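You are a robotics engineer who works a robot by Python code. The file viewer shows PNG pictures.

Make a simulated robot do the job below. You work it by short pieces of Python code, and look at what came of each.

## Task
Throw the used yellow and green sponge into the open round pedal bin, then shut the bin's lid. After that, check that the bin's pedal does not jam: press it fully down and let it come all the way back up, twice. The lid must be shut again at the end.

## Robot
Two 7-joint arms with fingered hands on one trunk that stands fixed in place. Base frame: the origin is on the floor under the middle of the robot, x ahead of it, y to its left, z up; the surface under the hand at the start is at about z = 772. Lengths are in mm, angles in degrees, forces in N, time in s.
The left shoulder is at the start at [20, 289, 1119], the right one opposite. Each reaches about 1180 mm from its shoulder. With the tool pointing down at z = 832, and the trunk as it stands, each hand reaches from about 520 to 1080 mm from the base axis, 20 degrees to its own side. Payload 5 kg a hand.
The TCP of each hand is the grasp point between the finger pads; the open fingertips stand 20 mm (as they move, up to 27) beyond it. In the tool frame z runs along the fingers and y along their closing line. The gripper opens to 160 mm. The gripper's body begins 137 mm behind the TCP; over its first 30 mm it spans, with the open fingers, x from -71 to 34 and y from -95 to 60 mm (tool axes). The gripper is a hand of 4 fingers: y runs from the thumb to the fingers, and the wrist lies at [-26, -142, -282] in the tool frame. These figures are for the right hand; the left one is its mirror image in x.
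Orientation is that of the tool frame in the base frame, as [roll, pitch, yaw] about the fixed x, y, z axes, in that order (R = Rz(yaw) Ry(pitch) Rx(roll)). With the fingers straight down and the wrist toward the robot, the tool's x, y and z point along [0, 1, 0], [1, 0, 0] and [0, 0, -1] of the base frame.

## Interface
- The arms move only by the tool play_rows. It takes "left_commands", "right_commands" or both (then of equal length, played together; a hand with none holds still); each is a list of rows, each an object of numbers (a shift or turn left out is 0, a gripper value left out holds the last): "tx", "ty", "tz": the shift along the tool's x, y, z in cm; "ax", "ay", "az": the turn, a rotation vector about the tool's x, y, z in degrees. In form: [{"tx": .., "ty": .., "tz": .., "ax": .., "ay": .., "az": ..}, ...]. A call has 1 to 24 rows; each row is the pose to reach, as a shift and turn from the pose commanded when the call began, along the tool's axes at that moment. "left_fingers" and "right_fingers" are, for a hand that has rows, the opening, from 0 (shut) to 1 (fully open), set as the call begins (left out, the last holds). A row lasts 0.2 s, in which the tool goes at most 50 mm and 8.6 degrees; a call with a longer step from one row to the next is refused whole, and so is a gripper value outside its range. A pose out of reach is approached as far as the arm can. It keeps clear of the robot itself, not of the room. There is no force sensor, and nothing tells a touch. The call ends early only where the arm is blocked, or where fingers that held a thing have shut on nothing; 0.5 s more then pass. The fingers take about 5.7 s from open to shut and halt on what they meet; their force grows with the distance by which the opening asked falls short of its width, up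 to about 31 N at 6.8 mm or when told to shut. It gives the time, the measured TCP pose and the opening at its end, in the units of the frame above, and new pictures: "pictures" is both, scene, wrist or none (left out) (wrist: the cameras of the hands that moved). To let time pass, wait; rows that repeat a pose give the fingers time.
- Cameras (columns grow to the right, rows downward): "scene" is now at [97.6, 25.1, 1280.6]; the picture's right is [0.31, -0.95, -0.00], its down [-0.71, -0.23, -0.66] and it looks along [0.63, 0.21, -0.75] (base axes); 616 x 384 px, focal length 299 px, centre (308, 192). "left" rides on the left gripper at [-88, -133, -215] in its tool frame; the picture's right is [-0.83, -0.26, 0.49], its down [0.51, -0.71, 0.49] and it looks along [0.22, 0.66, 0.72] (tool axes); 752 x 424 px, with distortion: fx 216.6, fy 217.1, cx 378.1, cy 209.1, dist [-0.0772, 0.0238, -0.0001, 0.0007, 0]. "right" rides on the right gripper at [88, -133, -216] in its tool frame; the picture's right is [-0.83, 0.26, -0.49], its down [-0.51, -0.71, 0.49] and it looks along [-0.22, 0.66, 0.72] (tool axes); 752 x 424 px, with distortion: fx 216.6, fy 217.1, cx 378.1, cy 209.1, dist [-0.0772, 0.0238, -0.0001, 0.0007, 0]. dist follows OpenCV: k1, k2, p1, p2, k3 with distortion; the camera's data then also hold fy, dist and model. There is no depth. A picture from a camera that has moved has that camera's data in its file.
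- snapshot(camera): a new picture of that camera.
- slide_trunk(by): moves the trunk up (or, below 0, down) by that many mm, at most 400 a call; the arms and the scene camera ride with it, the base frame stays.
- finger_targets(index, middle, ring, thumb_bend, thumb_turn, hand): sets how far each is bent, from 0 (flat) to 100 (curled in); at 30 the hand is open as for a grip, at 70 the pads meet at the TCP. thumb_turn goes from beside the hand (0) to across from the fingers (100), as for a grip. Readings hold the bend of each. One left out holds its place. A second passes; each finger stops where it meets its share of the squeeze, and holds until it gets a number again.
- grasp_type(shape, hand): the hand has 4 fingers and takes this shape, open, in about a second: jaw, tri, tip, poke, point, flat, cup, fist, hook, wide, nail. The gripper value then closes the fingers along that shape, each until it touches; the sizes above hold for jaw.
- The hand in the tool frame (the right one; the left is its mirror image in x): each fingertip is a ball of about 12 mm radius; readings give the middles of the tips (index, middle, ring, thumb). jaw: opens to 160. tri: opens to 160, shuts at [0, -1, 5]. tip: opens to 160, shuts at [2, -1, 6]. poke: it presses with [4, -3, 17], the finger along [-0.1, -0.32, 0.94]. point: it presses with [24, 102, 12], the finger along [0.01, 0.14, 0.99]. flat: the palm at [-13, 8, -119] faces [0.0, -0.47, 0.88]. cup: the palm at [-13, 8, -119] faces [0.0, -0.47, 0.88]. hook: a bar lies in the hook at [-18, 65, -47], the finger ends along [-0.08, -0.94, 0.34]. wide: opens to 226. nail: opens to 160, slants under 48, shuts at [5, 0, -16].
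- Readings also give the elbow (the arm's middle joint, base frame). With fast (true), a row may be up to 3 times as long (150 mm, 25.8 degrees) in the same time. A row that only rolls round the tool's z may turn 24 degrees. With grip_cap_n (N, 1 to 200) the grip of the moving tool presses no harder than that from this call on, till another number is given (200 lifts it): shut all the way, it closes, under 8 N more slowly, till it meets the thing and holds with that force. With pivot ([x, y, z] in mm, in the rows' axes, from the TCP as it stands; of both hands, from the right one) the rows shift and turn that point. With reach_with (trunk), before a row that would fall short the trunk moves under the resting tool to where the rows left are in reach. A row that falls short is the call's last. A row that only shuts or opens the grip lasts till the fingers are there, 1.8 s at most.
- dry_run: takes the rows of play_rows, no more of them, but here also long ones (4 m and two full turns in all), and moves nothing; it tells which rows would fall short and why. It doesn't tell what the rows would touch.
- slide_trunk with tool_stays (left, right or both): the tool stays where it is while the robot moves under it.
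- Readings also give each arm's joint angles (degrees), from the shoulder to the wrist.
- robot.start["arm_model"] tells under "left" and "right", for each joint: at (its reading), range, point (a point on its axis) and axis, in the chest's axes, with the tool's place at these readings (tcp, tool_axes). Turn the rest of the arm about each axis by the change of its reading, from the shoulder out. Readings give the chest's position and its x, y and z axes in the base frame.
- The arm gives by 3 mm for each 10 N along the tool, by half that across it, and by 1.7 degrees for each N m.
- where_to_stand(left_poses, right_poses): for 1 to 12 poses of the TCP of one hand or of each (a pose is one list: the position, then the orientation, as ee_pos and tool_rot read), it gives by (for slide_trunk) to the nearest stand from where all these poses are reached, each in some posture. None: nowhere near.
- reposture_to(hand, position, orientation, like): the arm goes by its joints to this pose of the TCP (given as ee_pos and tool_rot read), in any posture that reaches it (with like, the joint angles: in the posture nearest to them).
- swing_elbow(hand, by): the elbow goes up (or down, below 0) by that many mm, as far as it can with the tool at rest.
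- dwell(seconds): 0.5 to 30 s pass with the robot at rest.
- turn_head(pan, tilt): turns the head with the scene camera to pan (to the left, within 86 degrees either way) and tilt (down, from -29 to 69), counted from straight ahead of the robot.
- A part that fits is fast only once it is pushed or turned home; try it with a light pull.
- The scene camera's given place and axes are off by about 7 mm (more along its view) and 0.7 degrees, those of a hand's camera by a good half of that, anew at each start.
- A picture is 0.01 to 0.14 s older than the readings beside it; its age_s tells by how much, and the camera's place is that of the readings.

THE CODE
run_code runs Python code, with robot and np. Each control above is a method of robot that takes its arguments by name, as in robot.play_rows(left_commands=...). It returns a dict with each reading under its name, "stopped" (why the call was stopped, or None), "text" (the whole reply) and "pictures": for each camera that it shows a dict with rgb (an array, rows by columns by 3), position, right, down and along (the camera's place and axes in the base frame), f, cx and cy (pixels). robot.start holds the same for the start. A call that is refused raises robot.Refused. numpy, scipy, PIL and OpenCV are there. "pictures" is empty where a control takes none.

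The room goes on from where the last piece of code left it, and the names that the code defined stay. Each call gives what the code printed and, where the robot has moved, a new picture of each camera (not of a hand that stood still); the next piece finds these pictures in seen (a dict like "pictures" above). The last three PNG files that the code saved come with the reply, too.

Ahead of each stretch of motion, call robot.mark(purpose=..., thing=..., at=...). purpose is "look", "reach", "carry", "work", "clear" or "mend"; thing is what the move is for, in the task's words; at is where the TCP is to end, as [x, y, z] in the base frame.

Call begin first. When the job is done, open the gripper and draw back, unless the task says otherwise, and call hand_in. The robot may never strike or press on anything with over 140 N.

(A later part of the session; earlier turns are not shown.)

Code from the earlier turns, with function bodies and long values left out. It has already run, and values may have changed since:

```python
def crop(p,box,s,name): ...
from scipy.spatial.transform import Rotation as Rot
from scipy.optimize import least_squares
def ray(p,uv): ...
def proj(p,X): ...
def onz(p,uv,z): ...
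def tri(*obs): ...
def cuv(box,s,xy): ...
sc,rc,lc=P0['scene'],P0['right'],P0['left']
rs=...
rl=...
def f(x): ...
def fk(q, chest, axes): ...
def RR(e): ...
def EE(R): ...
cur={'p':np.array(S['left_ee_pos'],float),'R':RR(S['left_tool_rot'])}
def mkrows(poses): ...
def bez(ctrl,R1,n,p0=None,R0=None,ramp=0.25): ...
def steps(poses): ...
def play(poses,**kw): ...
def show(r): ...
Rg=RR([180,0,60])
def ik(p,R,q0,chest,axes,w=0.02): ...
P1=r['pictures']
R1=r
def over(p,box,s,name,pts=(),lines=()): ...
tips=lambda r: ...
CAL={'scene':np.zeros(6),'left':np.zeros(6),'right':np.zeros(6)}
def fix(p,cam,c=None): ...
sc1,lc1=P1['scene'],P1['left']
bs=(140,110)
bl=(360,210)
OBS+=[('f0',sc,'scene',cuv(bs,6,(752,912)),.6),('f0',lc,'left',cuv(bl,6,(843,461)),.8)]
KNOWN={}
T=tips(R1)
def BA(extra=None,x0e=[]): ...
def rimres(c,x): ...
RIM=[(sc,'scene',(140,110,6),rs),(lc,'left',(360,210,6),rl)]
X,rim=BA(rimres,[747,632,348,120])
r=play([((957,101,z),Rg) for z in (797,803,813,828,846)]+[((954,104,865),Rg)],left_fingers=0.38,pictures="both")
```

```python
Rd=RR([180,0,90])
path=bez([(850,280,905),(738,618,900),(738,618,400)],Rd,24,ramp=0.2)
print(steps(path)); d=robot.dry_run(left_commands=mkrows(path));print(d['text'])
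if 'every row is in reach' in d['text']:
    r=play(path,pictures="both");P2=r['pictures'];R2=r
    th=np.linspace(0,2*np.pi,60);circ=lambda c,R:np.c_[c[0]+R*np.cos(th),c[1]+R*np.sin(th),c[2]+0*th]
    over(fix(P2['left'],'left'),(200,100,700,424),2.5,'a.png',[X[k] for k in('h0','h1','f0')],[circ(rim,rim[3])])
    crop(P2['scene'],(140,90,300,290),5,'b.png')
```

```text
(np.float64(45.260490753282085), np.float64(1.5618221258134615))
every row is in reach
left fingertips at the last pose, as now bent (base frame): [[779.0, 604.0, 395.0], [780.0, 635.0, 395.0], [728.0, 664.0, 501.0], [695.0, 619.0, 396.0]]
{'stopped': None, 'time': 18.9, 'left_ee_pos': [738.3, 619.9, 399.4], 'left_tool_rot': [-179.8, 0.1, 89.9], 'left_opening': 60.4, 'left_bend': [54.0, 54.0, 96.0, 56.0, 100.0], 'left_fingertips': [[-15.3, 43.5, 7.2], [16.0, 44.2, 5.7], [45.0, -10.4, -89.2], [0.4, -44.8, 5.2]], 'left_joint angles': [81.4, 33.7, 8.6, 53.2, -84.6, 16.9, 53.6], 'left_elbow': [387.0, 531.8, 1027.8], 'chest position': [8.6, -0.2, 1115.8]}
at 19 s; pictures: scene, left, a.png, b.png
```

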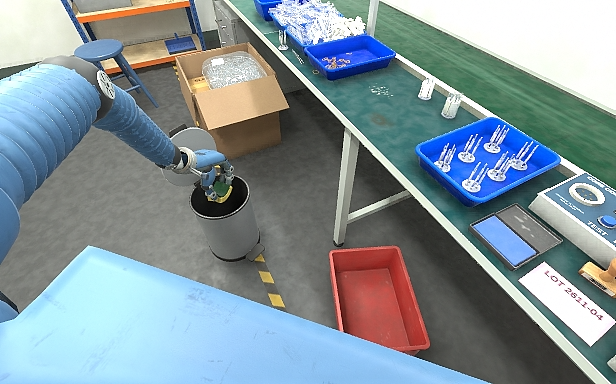

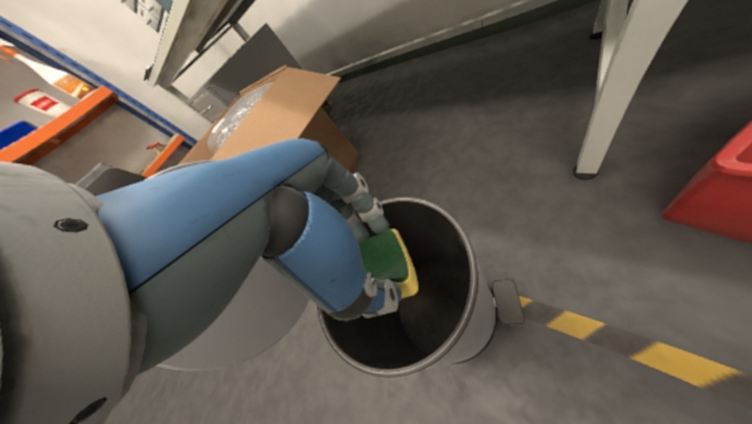

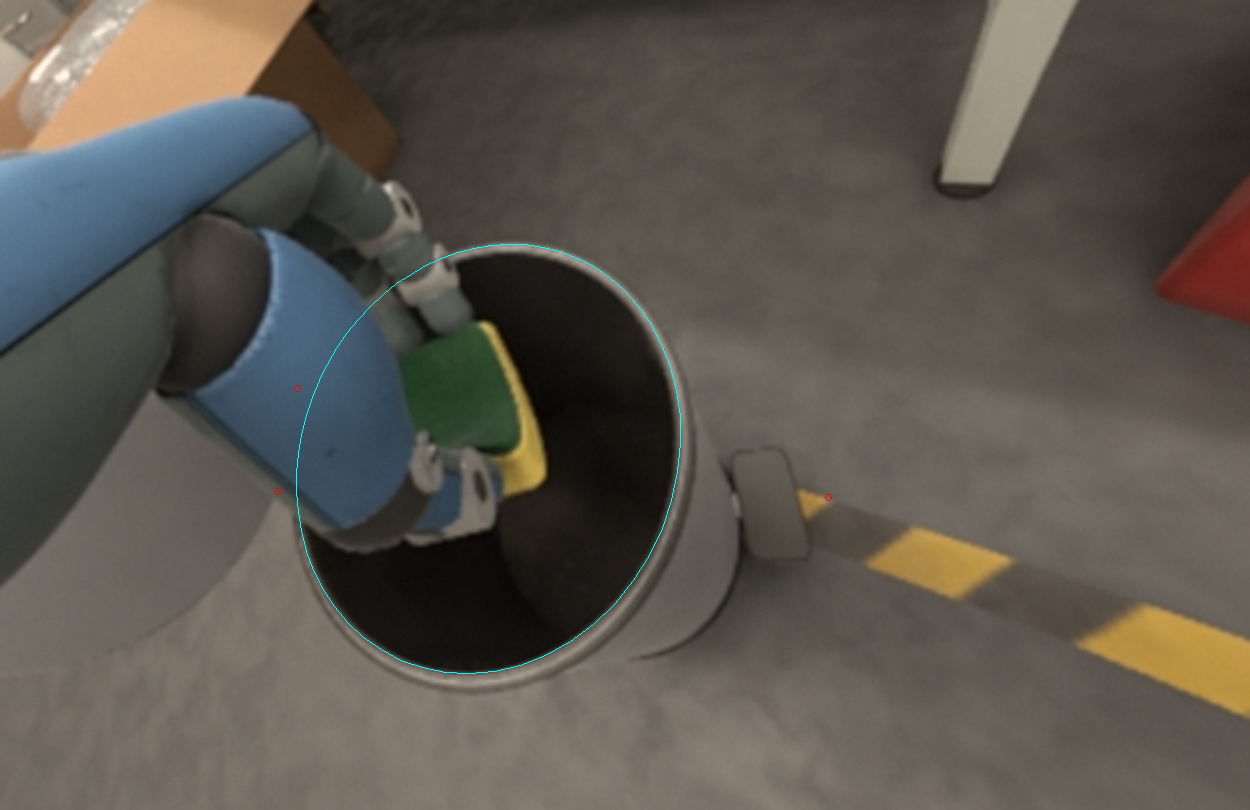

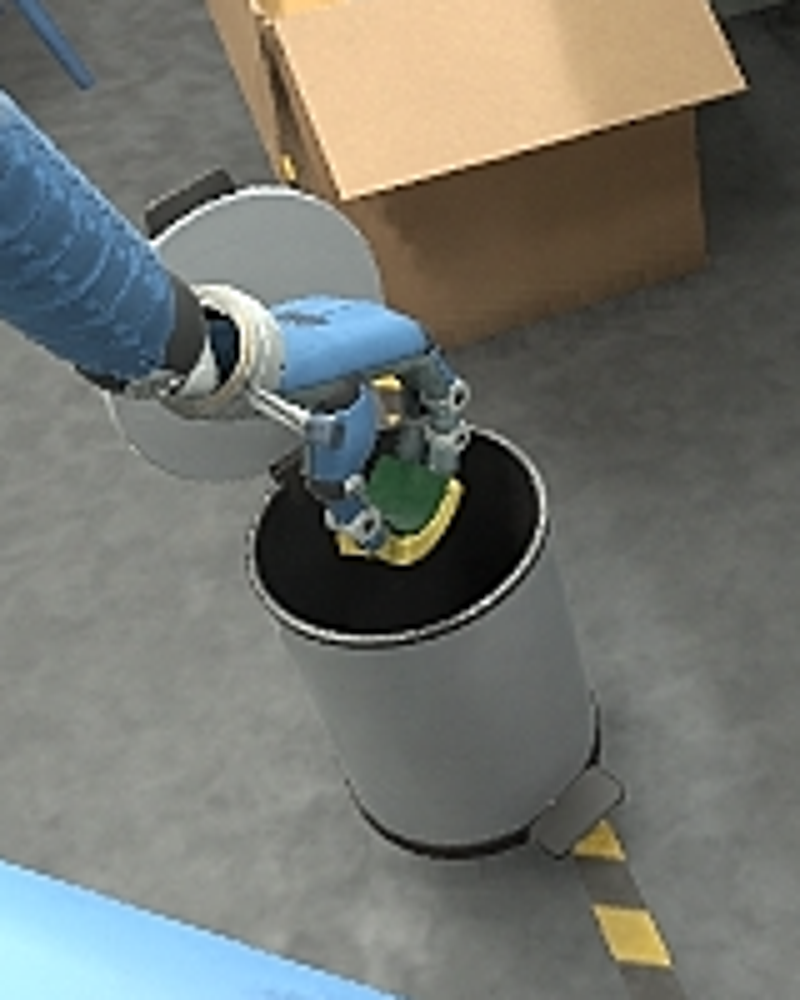

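```python
robot.mark(purpose="clear",thing="yellow and green sponge",at=[738,618,400])
r=play([(cur['p'],cur['R'])],left_fingers=0.85,pictures="both");P3=r['pictures'];R3=r
crop(P3['left'],(300,180,560,400),4.5,'a.png')
crop(P3['left'],(470,260,620,360),8,'b.png')
crop(P3['scene'],(225,225,295,315),12,'c.png')
```

```text
{'stopped': None, 'time': 19.9, 'left_ee_pos': [738.6, 620.3, 398.9], 'left_tool_rot': [-179.9, 0.1, 90.0], 'left_opening': 134.1, 'left_bend': [36.0, 36.0, 95.0, 37.0, 98.0], 'left_fingertips': [[-16.4, 79.9, 5.9], [14.1, 79.8, 6.0], [44.7, -10.9, -87.3], [0.4, -82.0, 3.4]], 'left_joint angles': [81.3, 33.7, 8.8, 53.1, -84.1, 16.9, 53.0], 'left_elbow': [384.1, 532.7, 1028.0], 'chest position': [8.6, -0.3, 1115.7]}
at 20 s; pictures: scene, left, a.png, b.png, c.png
```

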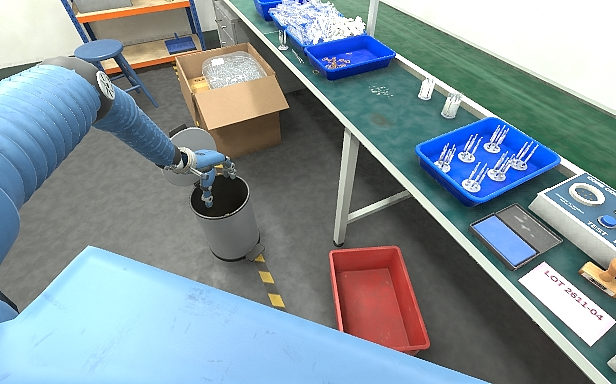

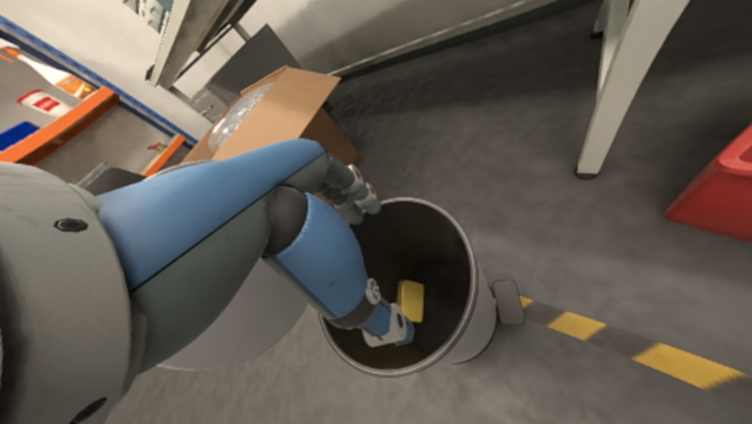

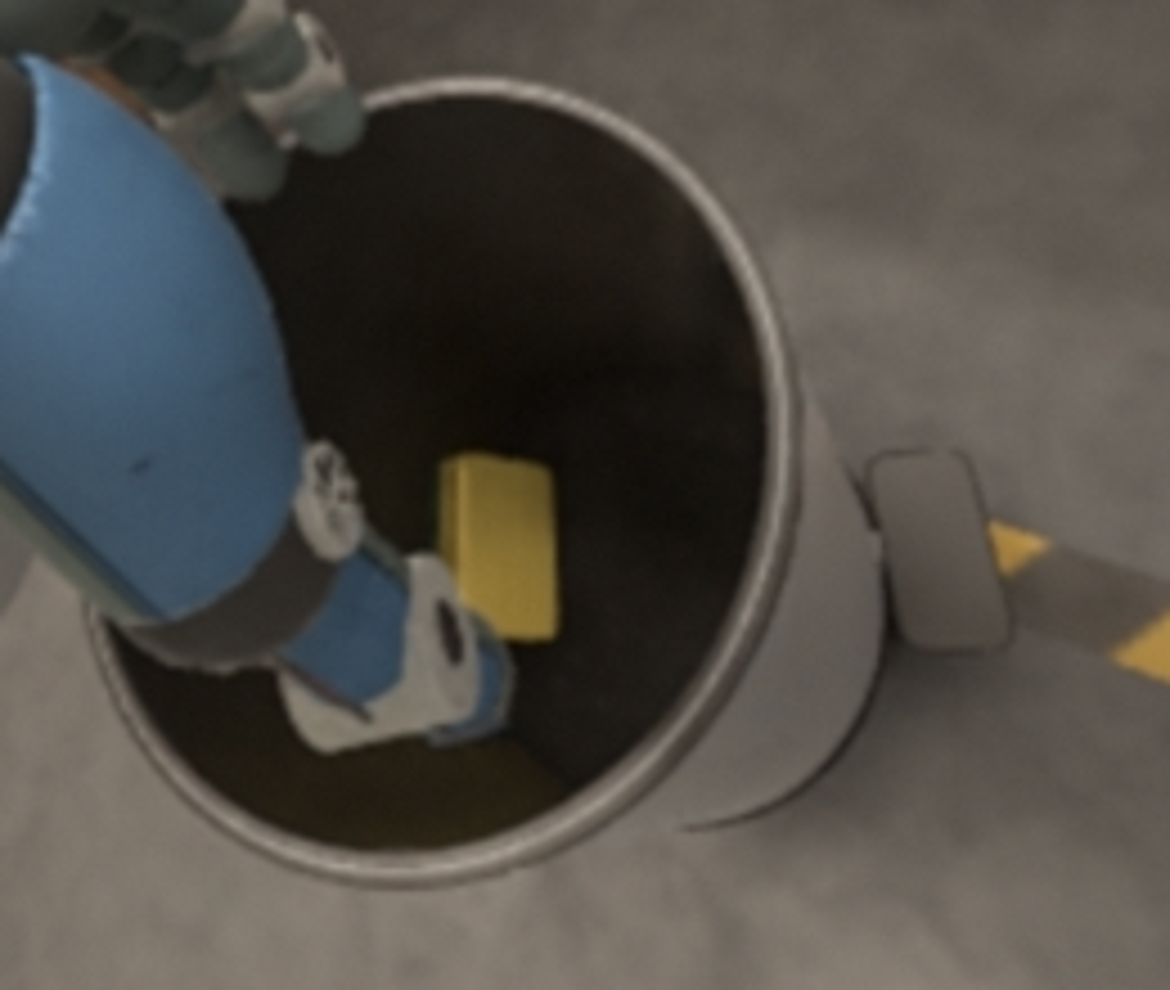

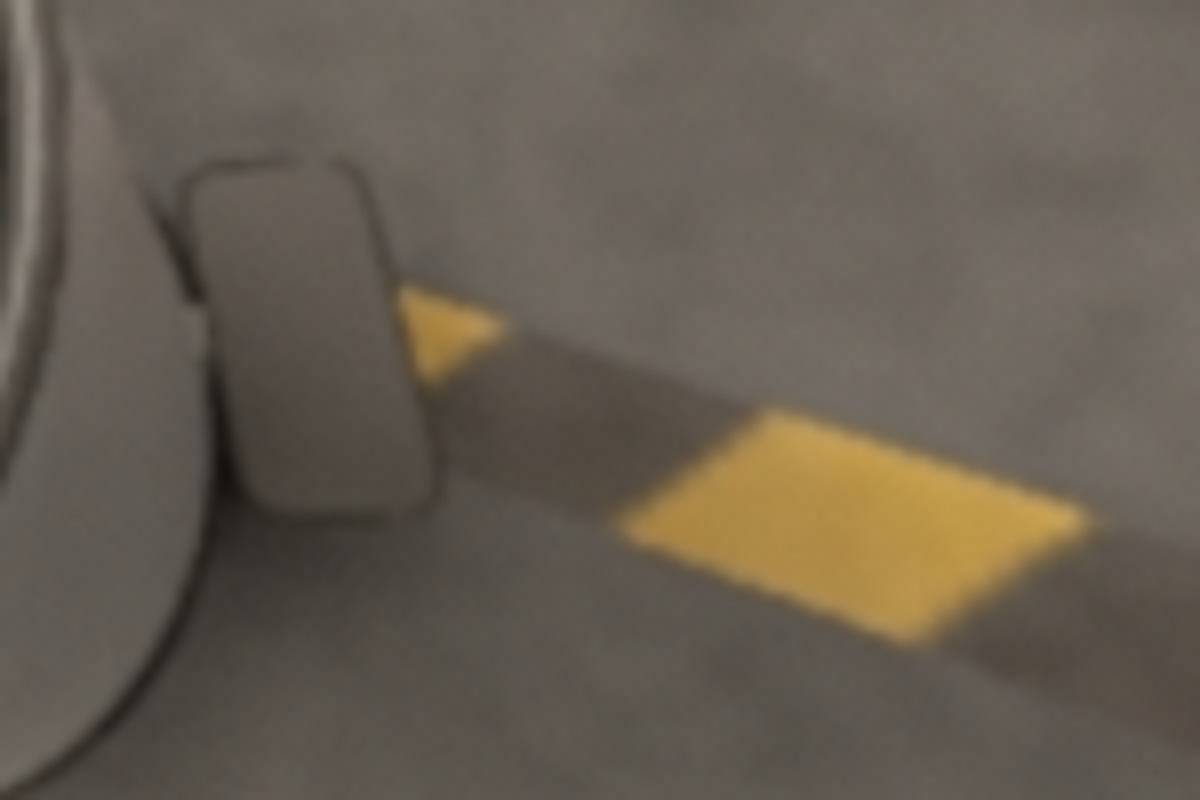

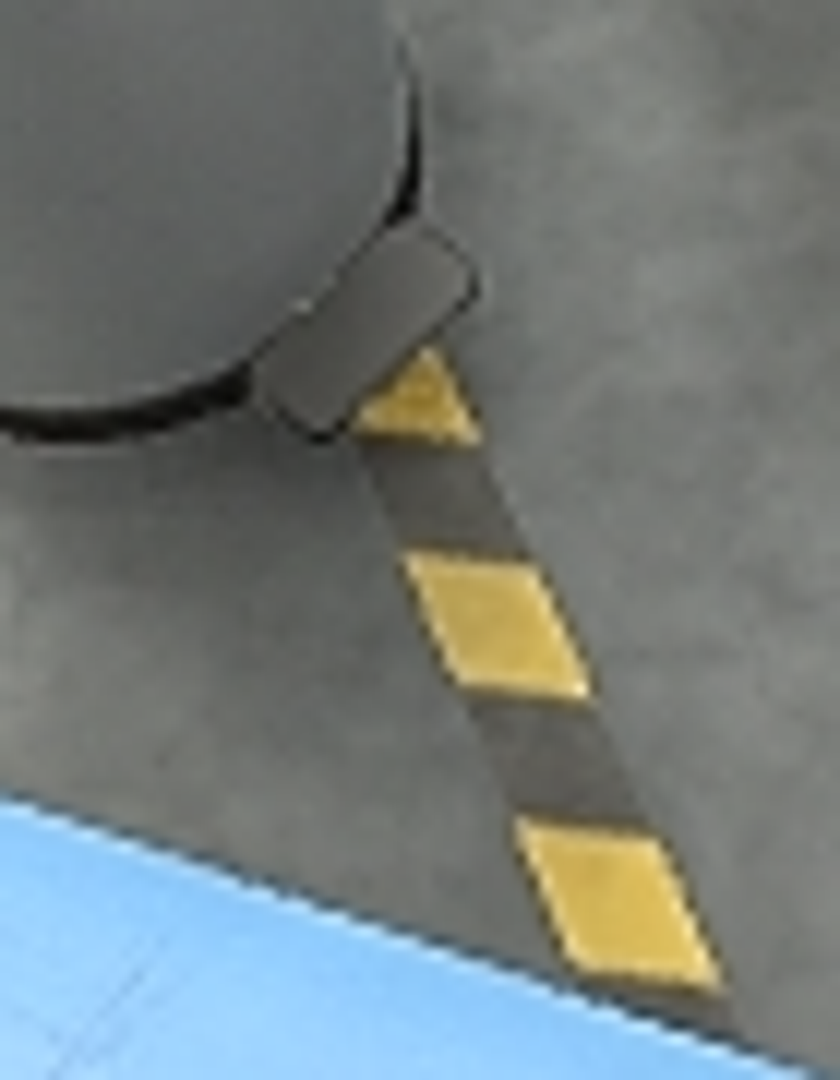

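```python
sc3,lc3=P3['scene'],P3['left']
for n,a,b in [('f0',(482,444),(512,325)),('f1',(596,700),(1098,518)),('f2',(535,562),(768,408)),('f3',(400,552),(612,528)),('f4',(455,686),(915,648))]:
    OBS+=[(n,sc3,'scene',cuv((225,225),12,a),.4),(n,lc3,'left',cuv((470,260),8,b),.6)];KNOWN[n]=(np.zeros(3),np.array([1e6,1e6,1.]))
for n,a,b in [('p0',(420,205),(178,168)),('p1',(490,283),(362,155)),('p2',(320,452),(448,515)),('p3',(240,380),(245,523))]:
    OBS+=[(n,sc3,'scene',cuv((225,225),12,a),.6),(n,lc3,'left',cuv((470,260),8,b),.7)]
RIM.append((lc3,'left',(300,180,4.5),[(380,100),(470,85),(570,103),(660,158),(730,245),(775,360),(783,470),(755,590),(700,705),(610,800),(500,855),(390,868),(280,845),(180,778),(115,680)]))
X,rim=BA(rimres,[747,632,348,120])
# lid outline fit (underside disc)
lid_s=[(133,300),(150,235),(190,175),(250,130),(320,113),(385,125),(440,175),(461,250),(445,325),(415,375),(290,455),(230,458),(175,425),(140,365)]
lid_l3=[(160,366),(190,371),(230,365),(265,349),(290,330),(305,310)]
lid_l0=[(205,172),(250,185),(290,240),(310,300),(240,545),(200,500),(170,420),(158,330),(160,250),(178,195)]
def lidres(x):
    az,ang,d,z,R=x;b=np.array([np.cos(np.radians(az)),np.sin(np.radians(az)),0]);c=np.r_[rim[:2],z]+d*b
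    n=b*np.sin(np.radians(ang))+np.array([0,0,1])*np.cos(np.radians(ang));r=[]
    for p,uvs in [(fix(sc,'scene'),[cuv((140,110),6,q) for q in lid_s]),(fix(lc3,'left'),lid_l3),(fix(lc,'left'),[cuv((360,210),6,q) for q in lid_l0])]:
        u=np.cross(n,np.cross(b,[0,0,1]));v=np.cross(n,u);t=np.linspace(0,2*np.pi,4000)
        Q=proj(p,c+R*(np.outer(np.cos(t),u)+np.outer(np.sin(t),v)))
        r+=[np.min(np.linalg.norm(Q-uv,axis=1)) for uv in uvs]
    return r
o=least_squares(lidres,[69,98,140,490,122],diff_step=1e-3);print(o.x,np.array(o.fun))
```

```text
scene [-0.87, 0.33, -12.02, -0.12, -0.45, -0.2]
left [-0.89, -1.34, -0.78, 0.07, 0.05, 0.14]
right [-1.23, 1.9, -1.3, -0.39, -0.15, -0.17]
{'f0': array([675.8, 445.2,  -0.1]), 'f1': array([590.1, 360.4,   0.1]), 'f2': array([634.6, 404.3,   0.1]), 'f3': array([623.3, 455.3,   0. ]), 'f4': array([579.1, 413. ,   0. ]), 'h0': array([750.6, 759.2, 363.4]), 'h1': array([810.1, 732.7, 366.8]), 'ix': array([1022.4,   43.2,  874.3]), 'md': array([1037. ,   68.7,  874.3]), 'p0': array([744.7, 501.7,  38.3]), 'p1': array([724.7, 457.2,  39. ]), 'p2': array([638.5, 491.4,  32.5]), 'p3': array([655.6, 537.3,  31. ]), 's0': array([933.8, 150.9, 795.9]), 's1': array([1013.1,  105.9,  796.7]), 's2': array([982.6,  51.4, 796.3]), 's3': array([903. ,  97.5, 797.9]), 'sb': array([903. ,  99.3, 765.4]), 'sp': array([1047.1,   91.5,  760.3]), 'st': array([855. ,  66.2, 766.3]), 't0': array([759.9, 785.4, 617.4]), 't1': array([822.7, 760.8, 619.2]), 'th': array([890. , 137. , 875.5])} [741.7 637.  349.8 119.5] 1.0324775100174635
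[ 70.1  93.7 129.6 480.4 123.1] [0.7 0.3 0.1 0.1 0.2 0.2 0.  0.5 0.4 0.2 0.  0.5 0.5 1.  0.1 0.9 0.5 1.2
 0.2 0.7 0.2 0.3 0.3 0.8 0.6 0.8 0.3 0.3 0.1 0. ]
at 20 s; pictures: none, as the robot has not moved
```

```python
B0=np.array([741.7,637.,0]);b=np.array([np.cos(np.radians(70)),np.sin(np.radians(70)),0]);ez=np.array([0,0,1.])
sz=lambda s,z:B0+s*b+z*ez
Rl=RR([180,0,155])
path=bez([sz(-30,650),sz(-40,730),sz(115,750),sz(100,592)],Rl,16,ramp=0.25)
for p,R in path:
    f=p+R@[0,92,6];print(round((f-B0)@b),round(f[2]),end=' | ')
print(steps(path)); d=robot.dry_run(left_commands=mkrows(path+[(sz(-40,585),Rl)]));print(d['text'])
q=np.array(R3['left_joint angles'])
for p,R in path[::3]+[(sz(-40,585),Rl)]:
    q,e=ik(p,R,q,R3['chest position'],R3['chest axes']);print(q,round(e,1))
```

```text
13 399 | 16 413 | 19 438 | 25 471 | 31 510 | 38 549 | 46 587 | 58 626 | 76 662 | 107 689 | 148 689 | 177 662 | 189 629 | 192 605 | 192 591 | 192 586 | (np.float64(38.7223535446443), np.float64(5.416666666666685))
every row is in reach
left fingertips at the last pose, as now bent (base frame): [[775.0, 666.0, 580.0], [747.0, 679.0, 580.0], [681.0, 610.0, 673.0], [692.0, 526.0, 582.0]]
[ 81.8  33.6   8.9  53.7 -83.2  15.9  52.5] 0.0
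[ 94.9  25.1  -9.4  69.4 -51.7  19.   42.6] 0.0
[108.6  14.4 -21.4  84.  -34.8  15.2  48.7] 0.0
[117.6  13.1 -23.7  83.6 -29.    0.   54.5] 0.0
[104.8  15.8 -24.1  64.9 -22.3 -12.4  63.1] 0.0
[ 98.2  14.2 -25.6  59.1 -18.9 -16.2  69.5] 0.0
[101.8  -4.2 -32.2  81.4 -12.6  -6.   79. ] 0.0
at 20 s; pictures: scene
```

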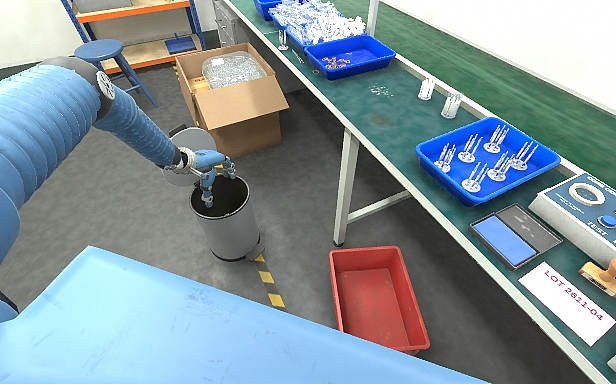

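```python
robot.mark(purpose="reach",thing="bin's lid",at=[float(v) for v in np.round(path[-1][0])])
r=play(path,left_fingers=1.0,grip_cap_n=200,pictures="both");P4=r['pictures'];R4=r
over(fix(P4['scene'],'scene'),(120,70,290,280),5,'a.png',np.r_[tips(r),[X['t0'],X['t1']]])
over(fix(P4['left'],'left'),(250,100,650,424),2.5,'b.png',np.r_[tips(r),[X['t0'],X['t1']]],[circ(rim,rim[3])])
```

```text
{'stopped': None, 'time': 24.6, 'left_ee_pos': [772.4, 733.1, 593.6], 'left_tool_rot': [-180.0, 0.1, 154.8], 'left_opening': 151.2, 'left_bend': [31.0, 30.0, 95.0, 33.0, 97.0], 'left_fingertips': [[-16.0, 91.1, 4.9], [15.4, 92.1, 6.3], [44.7, -10.9, -87.3], [-0.1, -94.1, 3.6]], 'left_joint angles': [97.9, 11.4, -31.2, 61.3, -0.7, -14.0, 56.0], 'left_elbow': [457.8, 393.7, 1148.0], 'chest position': [7.5, -1.3, 1115.6]}
at 25 s; pictures: scene, left, a.png, b.png
```

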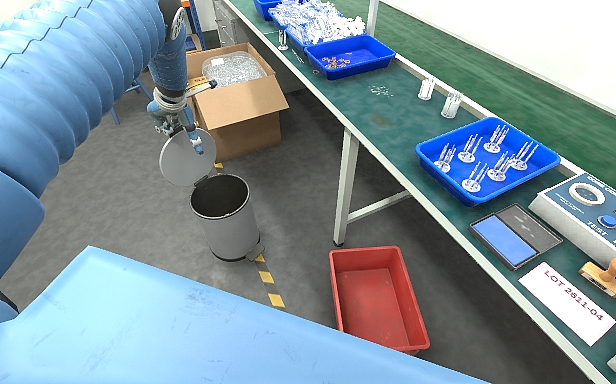

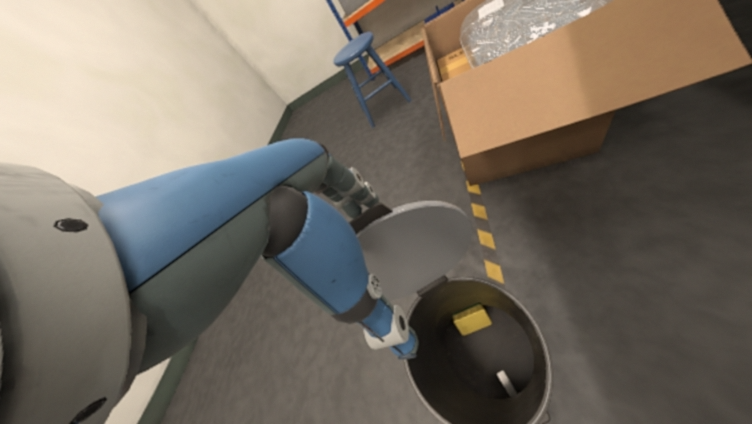

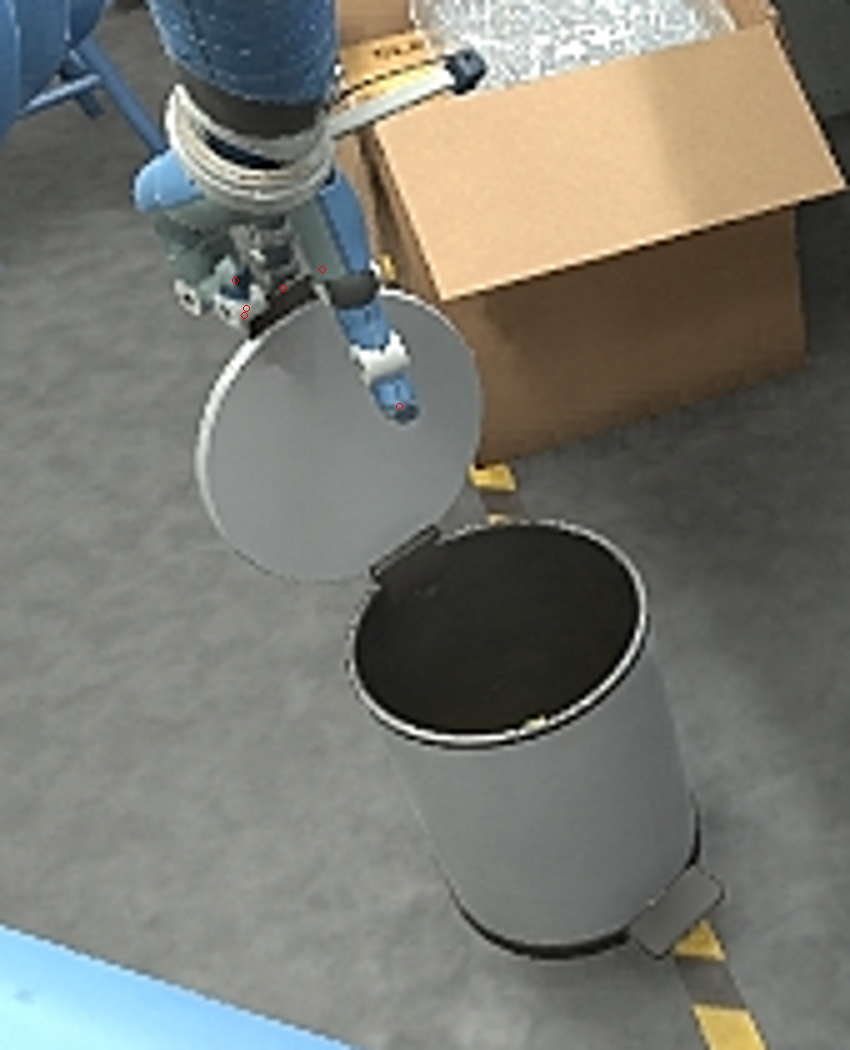

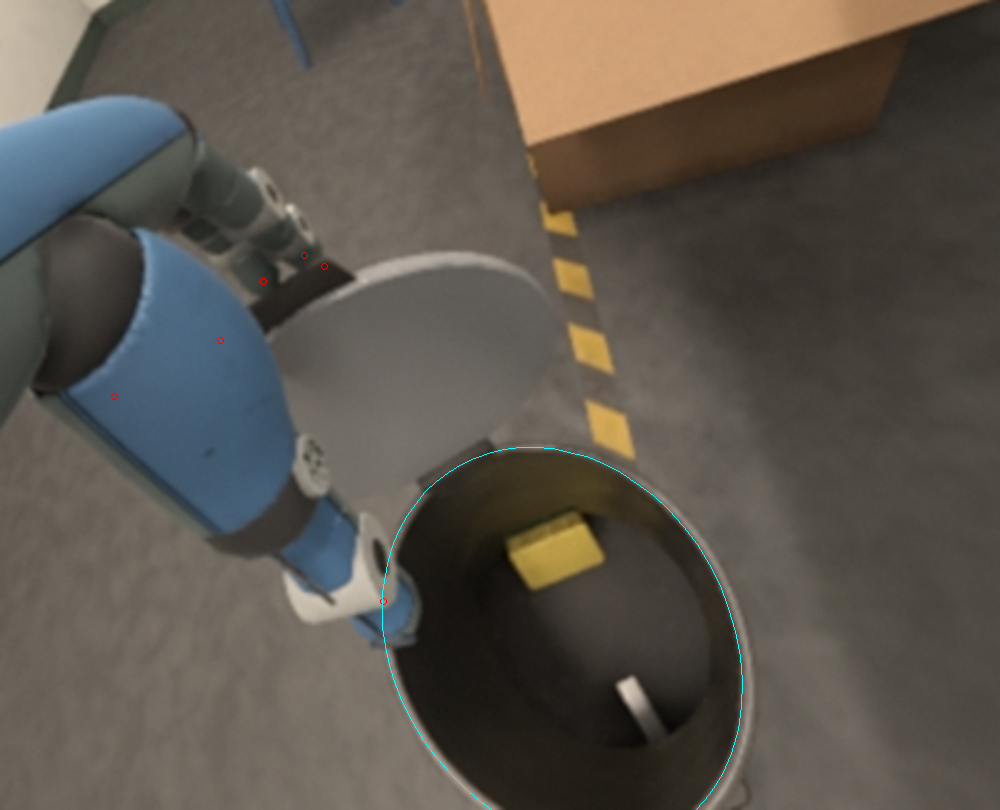

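```python
path=bez([sz(20,595),sz(-50,586)],Rl,11,ramp=0.2)
robot.mark(purpose="work",thing="bin's lid",at=[float(v) for v in np.round(path[-1][0])])
r=play(path,pictures="both");P5=r['pictures'];R5=r
over(fix(P5['scene'],'scene'),(120,70,290,280),5,'a.png',tips(r),[circ(rim,rim[3])])
over(fix(P5['left'],'left'),(250,100,650,424),2.5,'b.png',tips(r),[circ(rim,rim[3])])
```

```text
{'stopped': None, 'time': 27.8, 'left_ee_pos': [724.1, 590.3, 587.0], 'left_tool_rot': [-179.9, 0.0, 154.8], 'left_opening': 151.3, 'left_bend': [30.0, 30.0, 95.0, 33.0, 97.0], 'left_fingertips': [[-16.0, 92.2, 5.5], [15.4, 92.1, 6.3], [44.7, -10.9, -87.3], [-0.1, -94.1, 3.6]], 'left_joint angles': [102.2, -6.4, -33.7, 84.1, 4.8, -4.4, 63.4], 'left_elbow': [463.5, 255.8, 1183.2], 'chest position': [8.8, -0.7, 1115.9]}
at 28 s; pictures: scene, left, a.png, b.png
```

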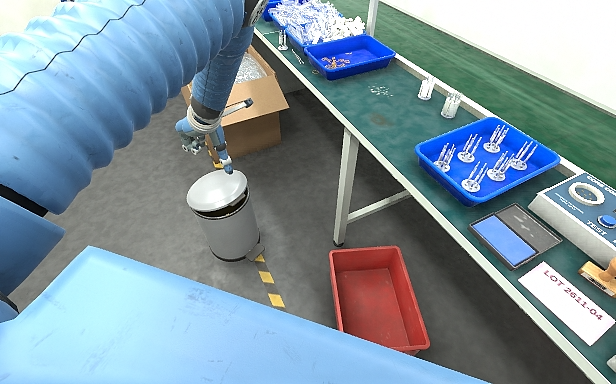

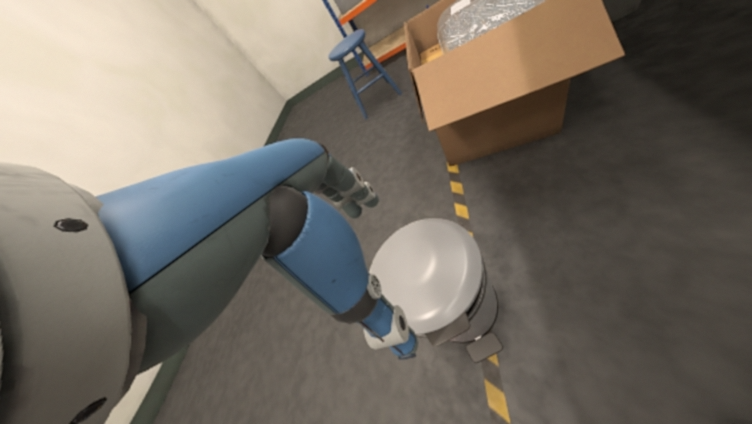

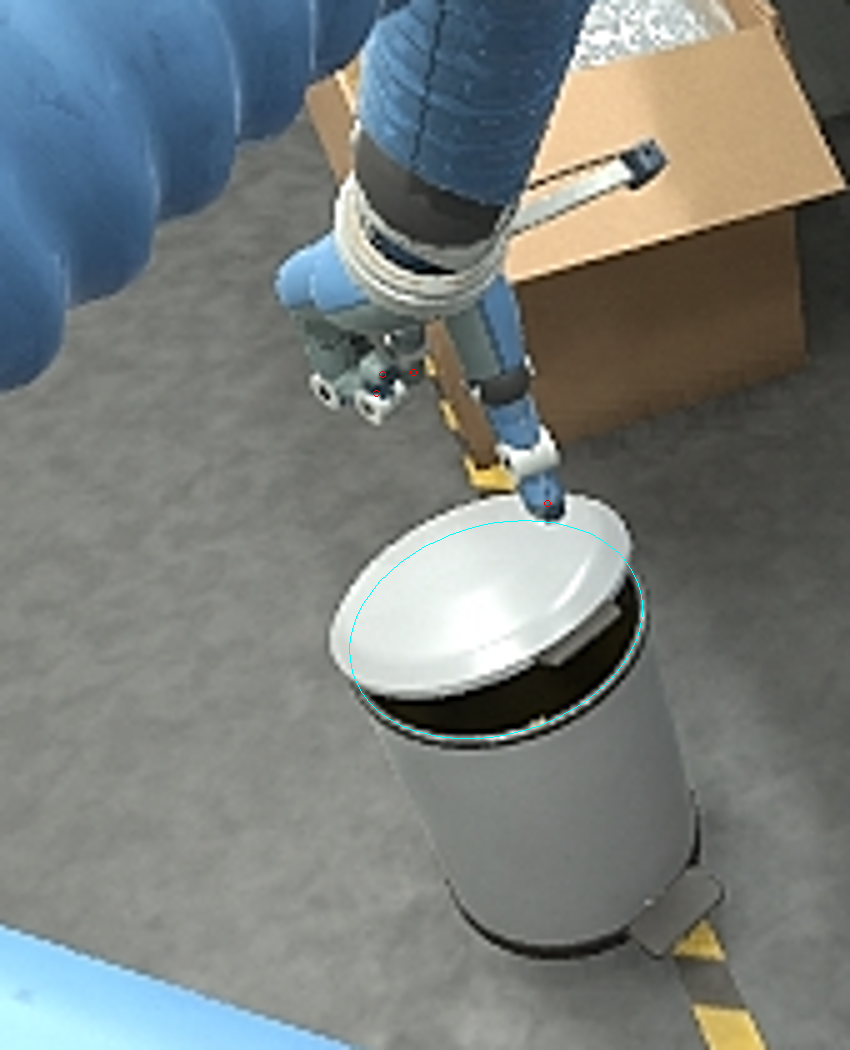

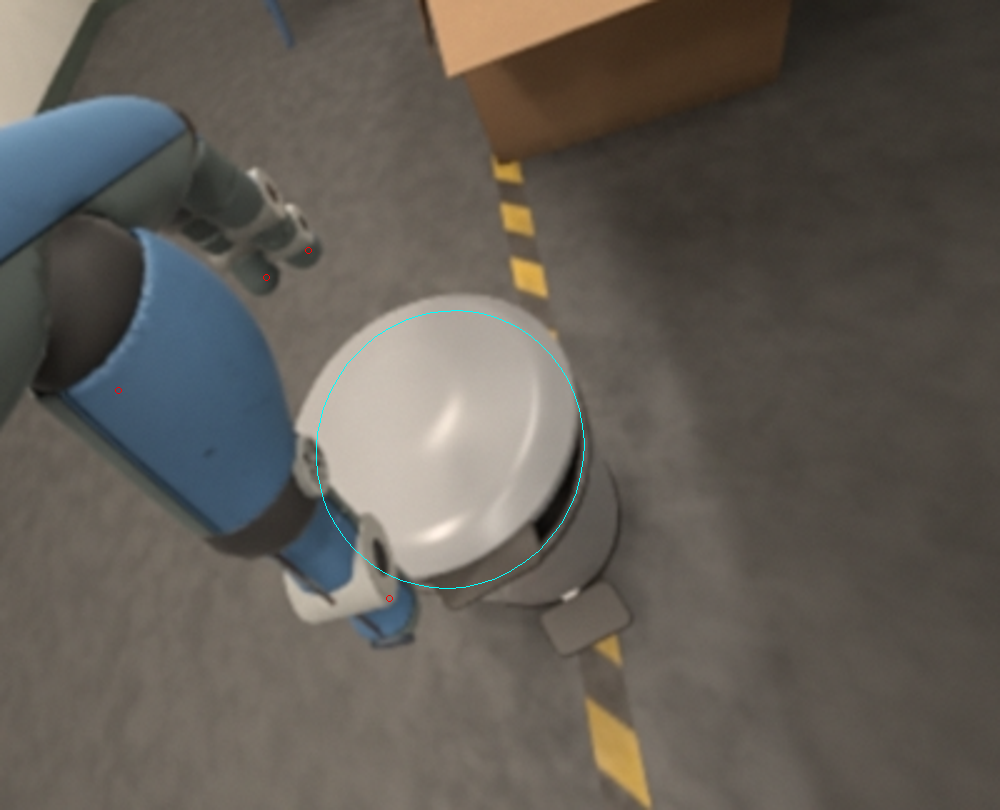

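```python
a=robot.snapshot(camera="scene");c=robot.snapshot(camera="left");print(a['text'])
sc6=a['pictures']['scene'];lc6=c['pictures']['left']
over(fix(sc6,'scene'),(170,150,290,280),7,'a.png',[X[f'p{i}'] for i in range(4)],[circ(rim,rim[3])])
over(fix(lc6,'left'),(420,300,540,424),8,'b.png',[X[f'p{i}'] for i in range(4)]+[X[f'f{i}'] for i in range(5)])
```

```text
taken
at 30 s; pictures: a.png, b.png
```

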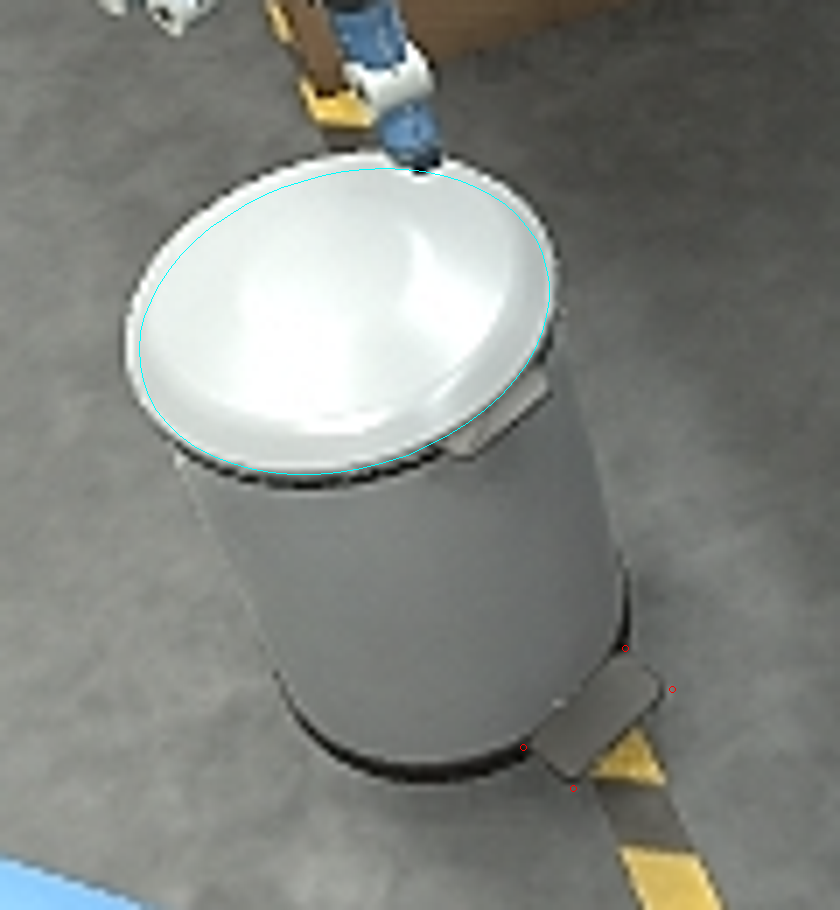

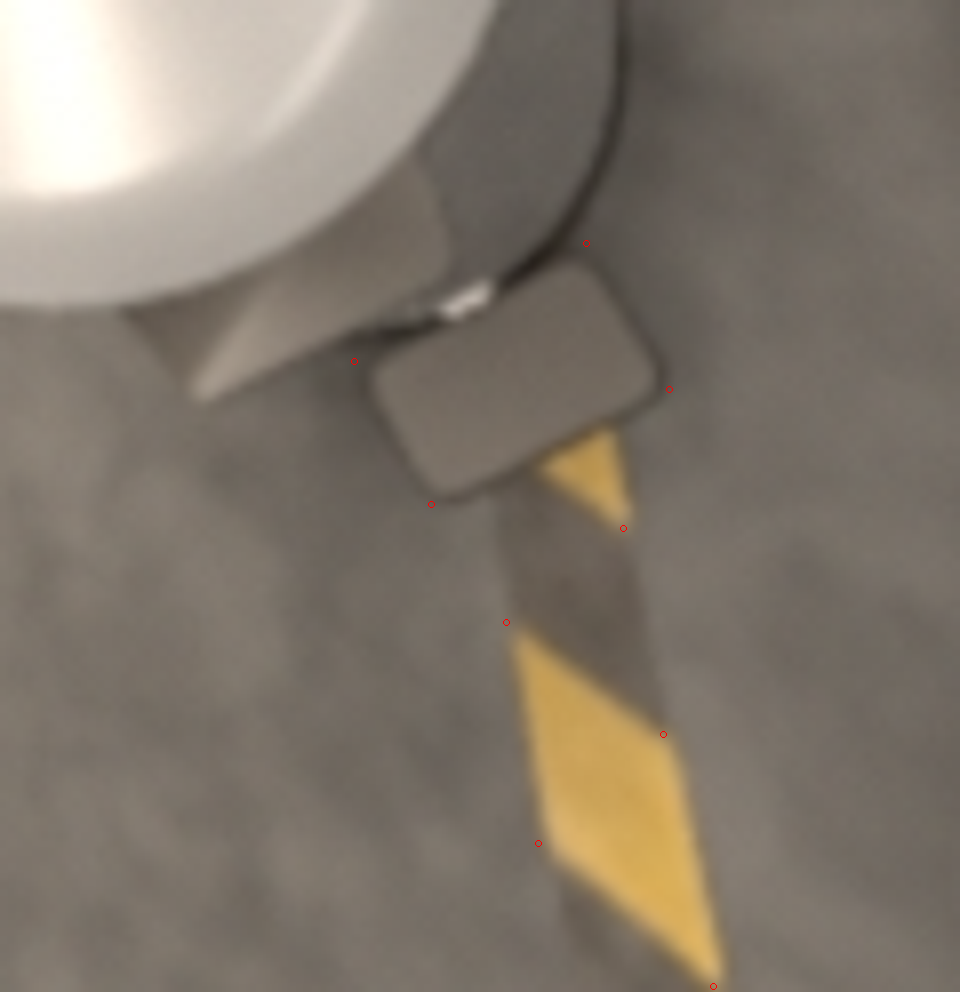

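```python
for n,q in [('f0',(634,533)),('f2',(673,742)),('f3',(512,625)),('f4',(545,852)),('p0',(585,245)),('p1',(673,392)),('p2',(437,510)),('p3',(360,365))]:
    OBS.append((n,lc6,'left',cuv((420,300),8,q),.6))
X,rim=BA(rimres,[747,632,348,120])
ped=np.mean([X[f'p{i}'] for i in range(4)],0);print(ped,R5['trunk travel left (down, up)'])
Rp=RR([180,0,135])@Rot.from_euler('x',6,degrees=True).as_matrix()
print(Rp@[0,.14,.99],EE(Rp))
tipT=np.array([-24,102,12.])
at=ped-4*b-Rp@tipT
print(robot.where_to_stand(left_poses=[[float(v) for v in np.r_[at-35*ez,EE(Rp)]]])['text'])
```

```text
scene [-0.69, 0.13, -10.93, -0.1, -0.41, -0.16]
left [-0.78, -2.19, 0.28, 0.14, 0.07, 0.18]
right [-0.89, 1.76, -0.87, -0.41, -0.1, -0.13]
{'f0': array([677.6, 444.4,  -0.1]), 'f1': array([591.7, 360.2,   0. ]), 'f2': array([636.3, 403.5,   0.1]), 'f3': array([625. , 455.1,   0. ]), 'f4': array([580.6, 412.6,   0.1]), 'h0': array([752.5, 758.5, 363.4]), 'h1': array([812. , 731.9, 366.8]), 'ix': array([1022.4,   43.1,  874.3]), 'md': array([1037. ,   68.6,  874.3]), 'p0': array([745.2, 502.2,  41.7]), 'p1': array([726.1, 457.2,  39.7]), 'p2': array([640. , 490.9,  33. ]), 'p3': array([657.4, 536.9,  30.9]), 's0': array([934.9, 150. , 795.7]), 's1': array([1014. ,  104.8,  796.6]), 's2': array([983.5,  50.4, 796.3]), 's3': array([904. ,  96.6, 797.8]), 'sb': array([904. ,  98.2, 765.3]), 'sp': array([1047.9,   90.3,  760.3]), 'st': array([856.2,  65.6, 766. ]), 't0': array([761.7, 784.7, 617.3]), 't1': array([824.5, 760. , 619.1]), 'th': array([890.1, 137. , 875.5])} [743.4 636.3 349.7 119.5] 1.004164100318939
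[692.2 496.8  36.3] [-120.0, 570.0]
[ 0.  0. -1.] [-174.    0.  135.]
by: None
at 32 s; pictures: scene
```

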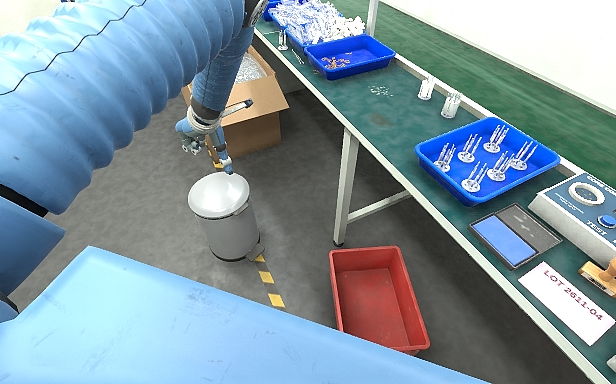

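```python
ch=np.array(R5['chest position'])-[0,0,120]
for yaw in (118,135):
  for tilt in (0,6,14):
    for dz in (10,-10,-25):
        R=RR([180+tilt,0,yaw]);at=ped-4*b-R@tipT+dz*ez
        q,e=ik(at,R,np.array([55,5,-10,35,0,0,60.]),ch,R5['chest axes'])
        print(yaw,tilt,dz,at,q,round(e,1),robot.where_to_stand(left_poses=[[float(v) for v in np.r_[at,EE(R)]]])['text'])
```

```text
118 0 10 [589.5 466.3  58.3] [ 55.6  -4.1 -31.9  54.6  13.8  26.   41.6] 0.0 by: -100.0
118 0 -10 [589.5 466.3  38.3] [ 52.2  -3.  -32.6  48.5  16.6  23.5  39.7] 0.0 by: None
118 0 -25 [589.5 466.3  23.3] [ 49.4  -2.  -33.3  43.2  19.4  21.3  37.5] 0.0 by: None
118 6 10 [591.1 467.2  68.9] [ 59.8  -0.8 -26.7  55.   -0.6  20.3  47.9] 0.0 by: -100.0
118 6 -10 [591.1 467.2  48.9] [ 56.3  -0.1 -27.4  49.1   0.7  17.9  47.8] 0.0 by: None
118 6 -25 [591.1 467.2  33.9] [ 53.4   0.6 -28.2  44.1   1.8  15.7  47.8] 0.0 by: None
118 14 10 [594.7 469.1  82.6] [ 64.6   8.4 -10.9  52.  -19.4   9.3  47.3] 0.0 by: None
118 14 -10 [594.7 469.1  62.6] [ 60.9   9.3  -8.9  46.1 -19.8   6.9  46.6] 0.0 by: None
118 14 -25 [594.7 469.1  47.6] [ 57.9  10.2  -6.6  40.9 -20.2   4.6  45.4] 0.0 by: None
135 0 10 [601.7 437.9  58.3] [ 46.9 -17.  -60.8  51.5  33.9   6.8  65.9] 0.0 by: None
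135 0 -10 [601.7 437.9  38.3] [ 53.5  -5.2 -26.9  45.   61.7  17.8   5.5] 0.1 by: None
135 0 -25 [601.7 437.9  23.3] [ 52.    0.4 -13.3  39.1  62.   21.6  -9. ] 0.1 by: None
135 6 10 [603.  439.1  68.9] [ 56.3 -10.6 -41.4  52.8  17.3   7.6  62.5] 0.0 by: -100.0
135 6 -10 [603.  439.1  48.9] [ 52.1 -10.  -45.7  46.7  17.7   4.7  66.2] 0.0 by: None
135 6 -25 [603.  439.1  33.9] [ 48.7  -9.1 -49.8  41.4  16.8   2.   70.9] 0.0 by: None
135 14 10 [605.9 442.1  82.6] [ 63.5  -0.2 -21.7  51.3  -0.8   2.5  58.2] 0.0 by: None
135 14 -10 [605.9 442.1  62.6] [ 59.8   0.5 -22.4  45.2  -0.7   0.1  59.2] 0.0 by: None
135 14 -25 [605.9 442.1  47.6] [ 56.7   1.1 -22.9  39.9  -1.   -2.1  60.3] 0.0 by: None
at 36 s; pictures: scene
```

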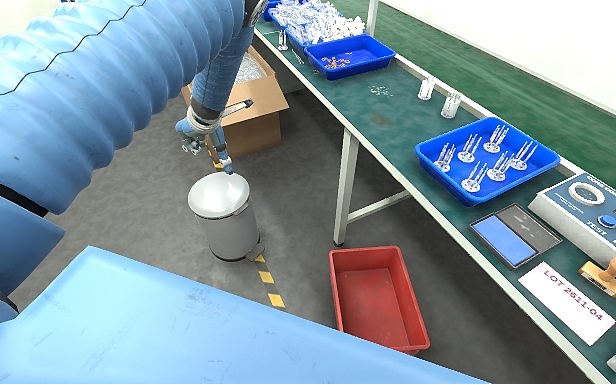

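```python
robot.mark(purpose="reach",thing="bin's pedal",at=[597,452,62])
r=robot.grasp_type(shape="point",hand="left");show(r)
r=robot.slide_trunk(by=-120,tool_stays="right");print(r['text']);R6=r
cur['p']=np.array(r['left_ee_pos'],float);cur['R']=RR(r['left_tool_rot'])
for yaw in (118,126,135):
    R=RR([186,0,yaw]);at=ped-4*b-R@tipT
    print(yaw,robot.dry_run(left_commands=mkrows([(at+[0,0,400]-50*b,R)]+[(at+dz*ez,R) for dz in (40,0,-10,-20,-30,-40,-50)]))['text'])
```

```text
{'stopped': None, 'time': 37.2, 'left_ee_pos': [723.6, 590.0, 586.6], 'left_tool_rot': [-179.8, -0.1, 154.9], 'left_opening': 0.0, 'left_bend': [27.0, 98.0, 97.0, 99.0, 65.0], 'left_fingertips': [[-23.0, 102.8, -2.8], [16.9, -12.0, -85.6], [44.1, -17.6, -91.0], [-29.7, 53.0, -43.4]], 'left_joint angles': [102.2, -6.3, -33.6, 84.0, 4.8, -4.6, 63.4], 'left_elbow': [464.6, 258.0, 1184.1], 'chest position': [8.8, -0.8, 1115.9]}
time: 39.6
left_ee_pos: [724.5, 591.6, 468.6]
left_tool_rot: [179.9, 0.0, 154.7]
left_opening: 153.5
left_shape: point
left_bend: [28.0, 100.0, 100.0, 99.0, 87.0]
left_fingertips: [[-23.8, 99.5, -0.5], [17.4, -11.6, -90.1], [43.5, -15.2, -98.3], [-28.5, 48.5, -41.6]]
left_joint angles: [102.0, -6.3, -33.6, 83.9, 2.2, -4.4, 66.0]
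left_elbow: [464.0, 258.8, 1062.8]
right_ee_pos: [669.6, -455.7, 967.9]
right_tool_rot: [-179.9, -0.2, 90.0]
right_opening: 159.5
right_shape: jaw
right_bend: [30.0, 30.0, 30.0, 30.0, 97.0]
right_fingertips: [[11.1, 90.6, 5.5], [-19.0, 91.6, 5.5], [-47.3, 91.9, 0.2], [0.4, -92.4, 3.1]]
right_joint angles: [155.5, 59.2, 38.9, 102.7, 99.2, 61.7, -145.1]
right_elbow: [147.8, -661.8, 1217.2]
trunk travel left (down, up): [0.0, 690.0]
chest position: [7.1, -0.8, 999.7]
chest axes: [[1.0, 0.0, -0.0076], [0.0, 1.0, 0.0012], [0.0076, -0.0012, 1.0]]
head pan, tilt: [18.0, 48.3]
118 every row is in reach
left fingertips at the last pose, as now bent (base frame): [[691.0, 491.0, -4.0], [582.0, 480.0, 97.0], [567.0, 502.0, 106.0], [651.0, 464.0, 43.0]]
126 every row is in reach
left fingertips at the last pose, as now bent (base frame): [[691.0, 491.0, -4.0], [585.0, 464.0, 97.0], [567.0, 484.0, 106.0], [656.0, 459.0, 43.0]]
135 every row is in reach
left fingertips at the last pose, as now bent (base frame): [[691.0, 491.0, -4.0], [591.0, 448.0, 97.0], [569.0, 465.0, 106.0], [661.0, 454.0, 43.0]]
at 40 s; pictures: scene, left
```

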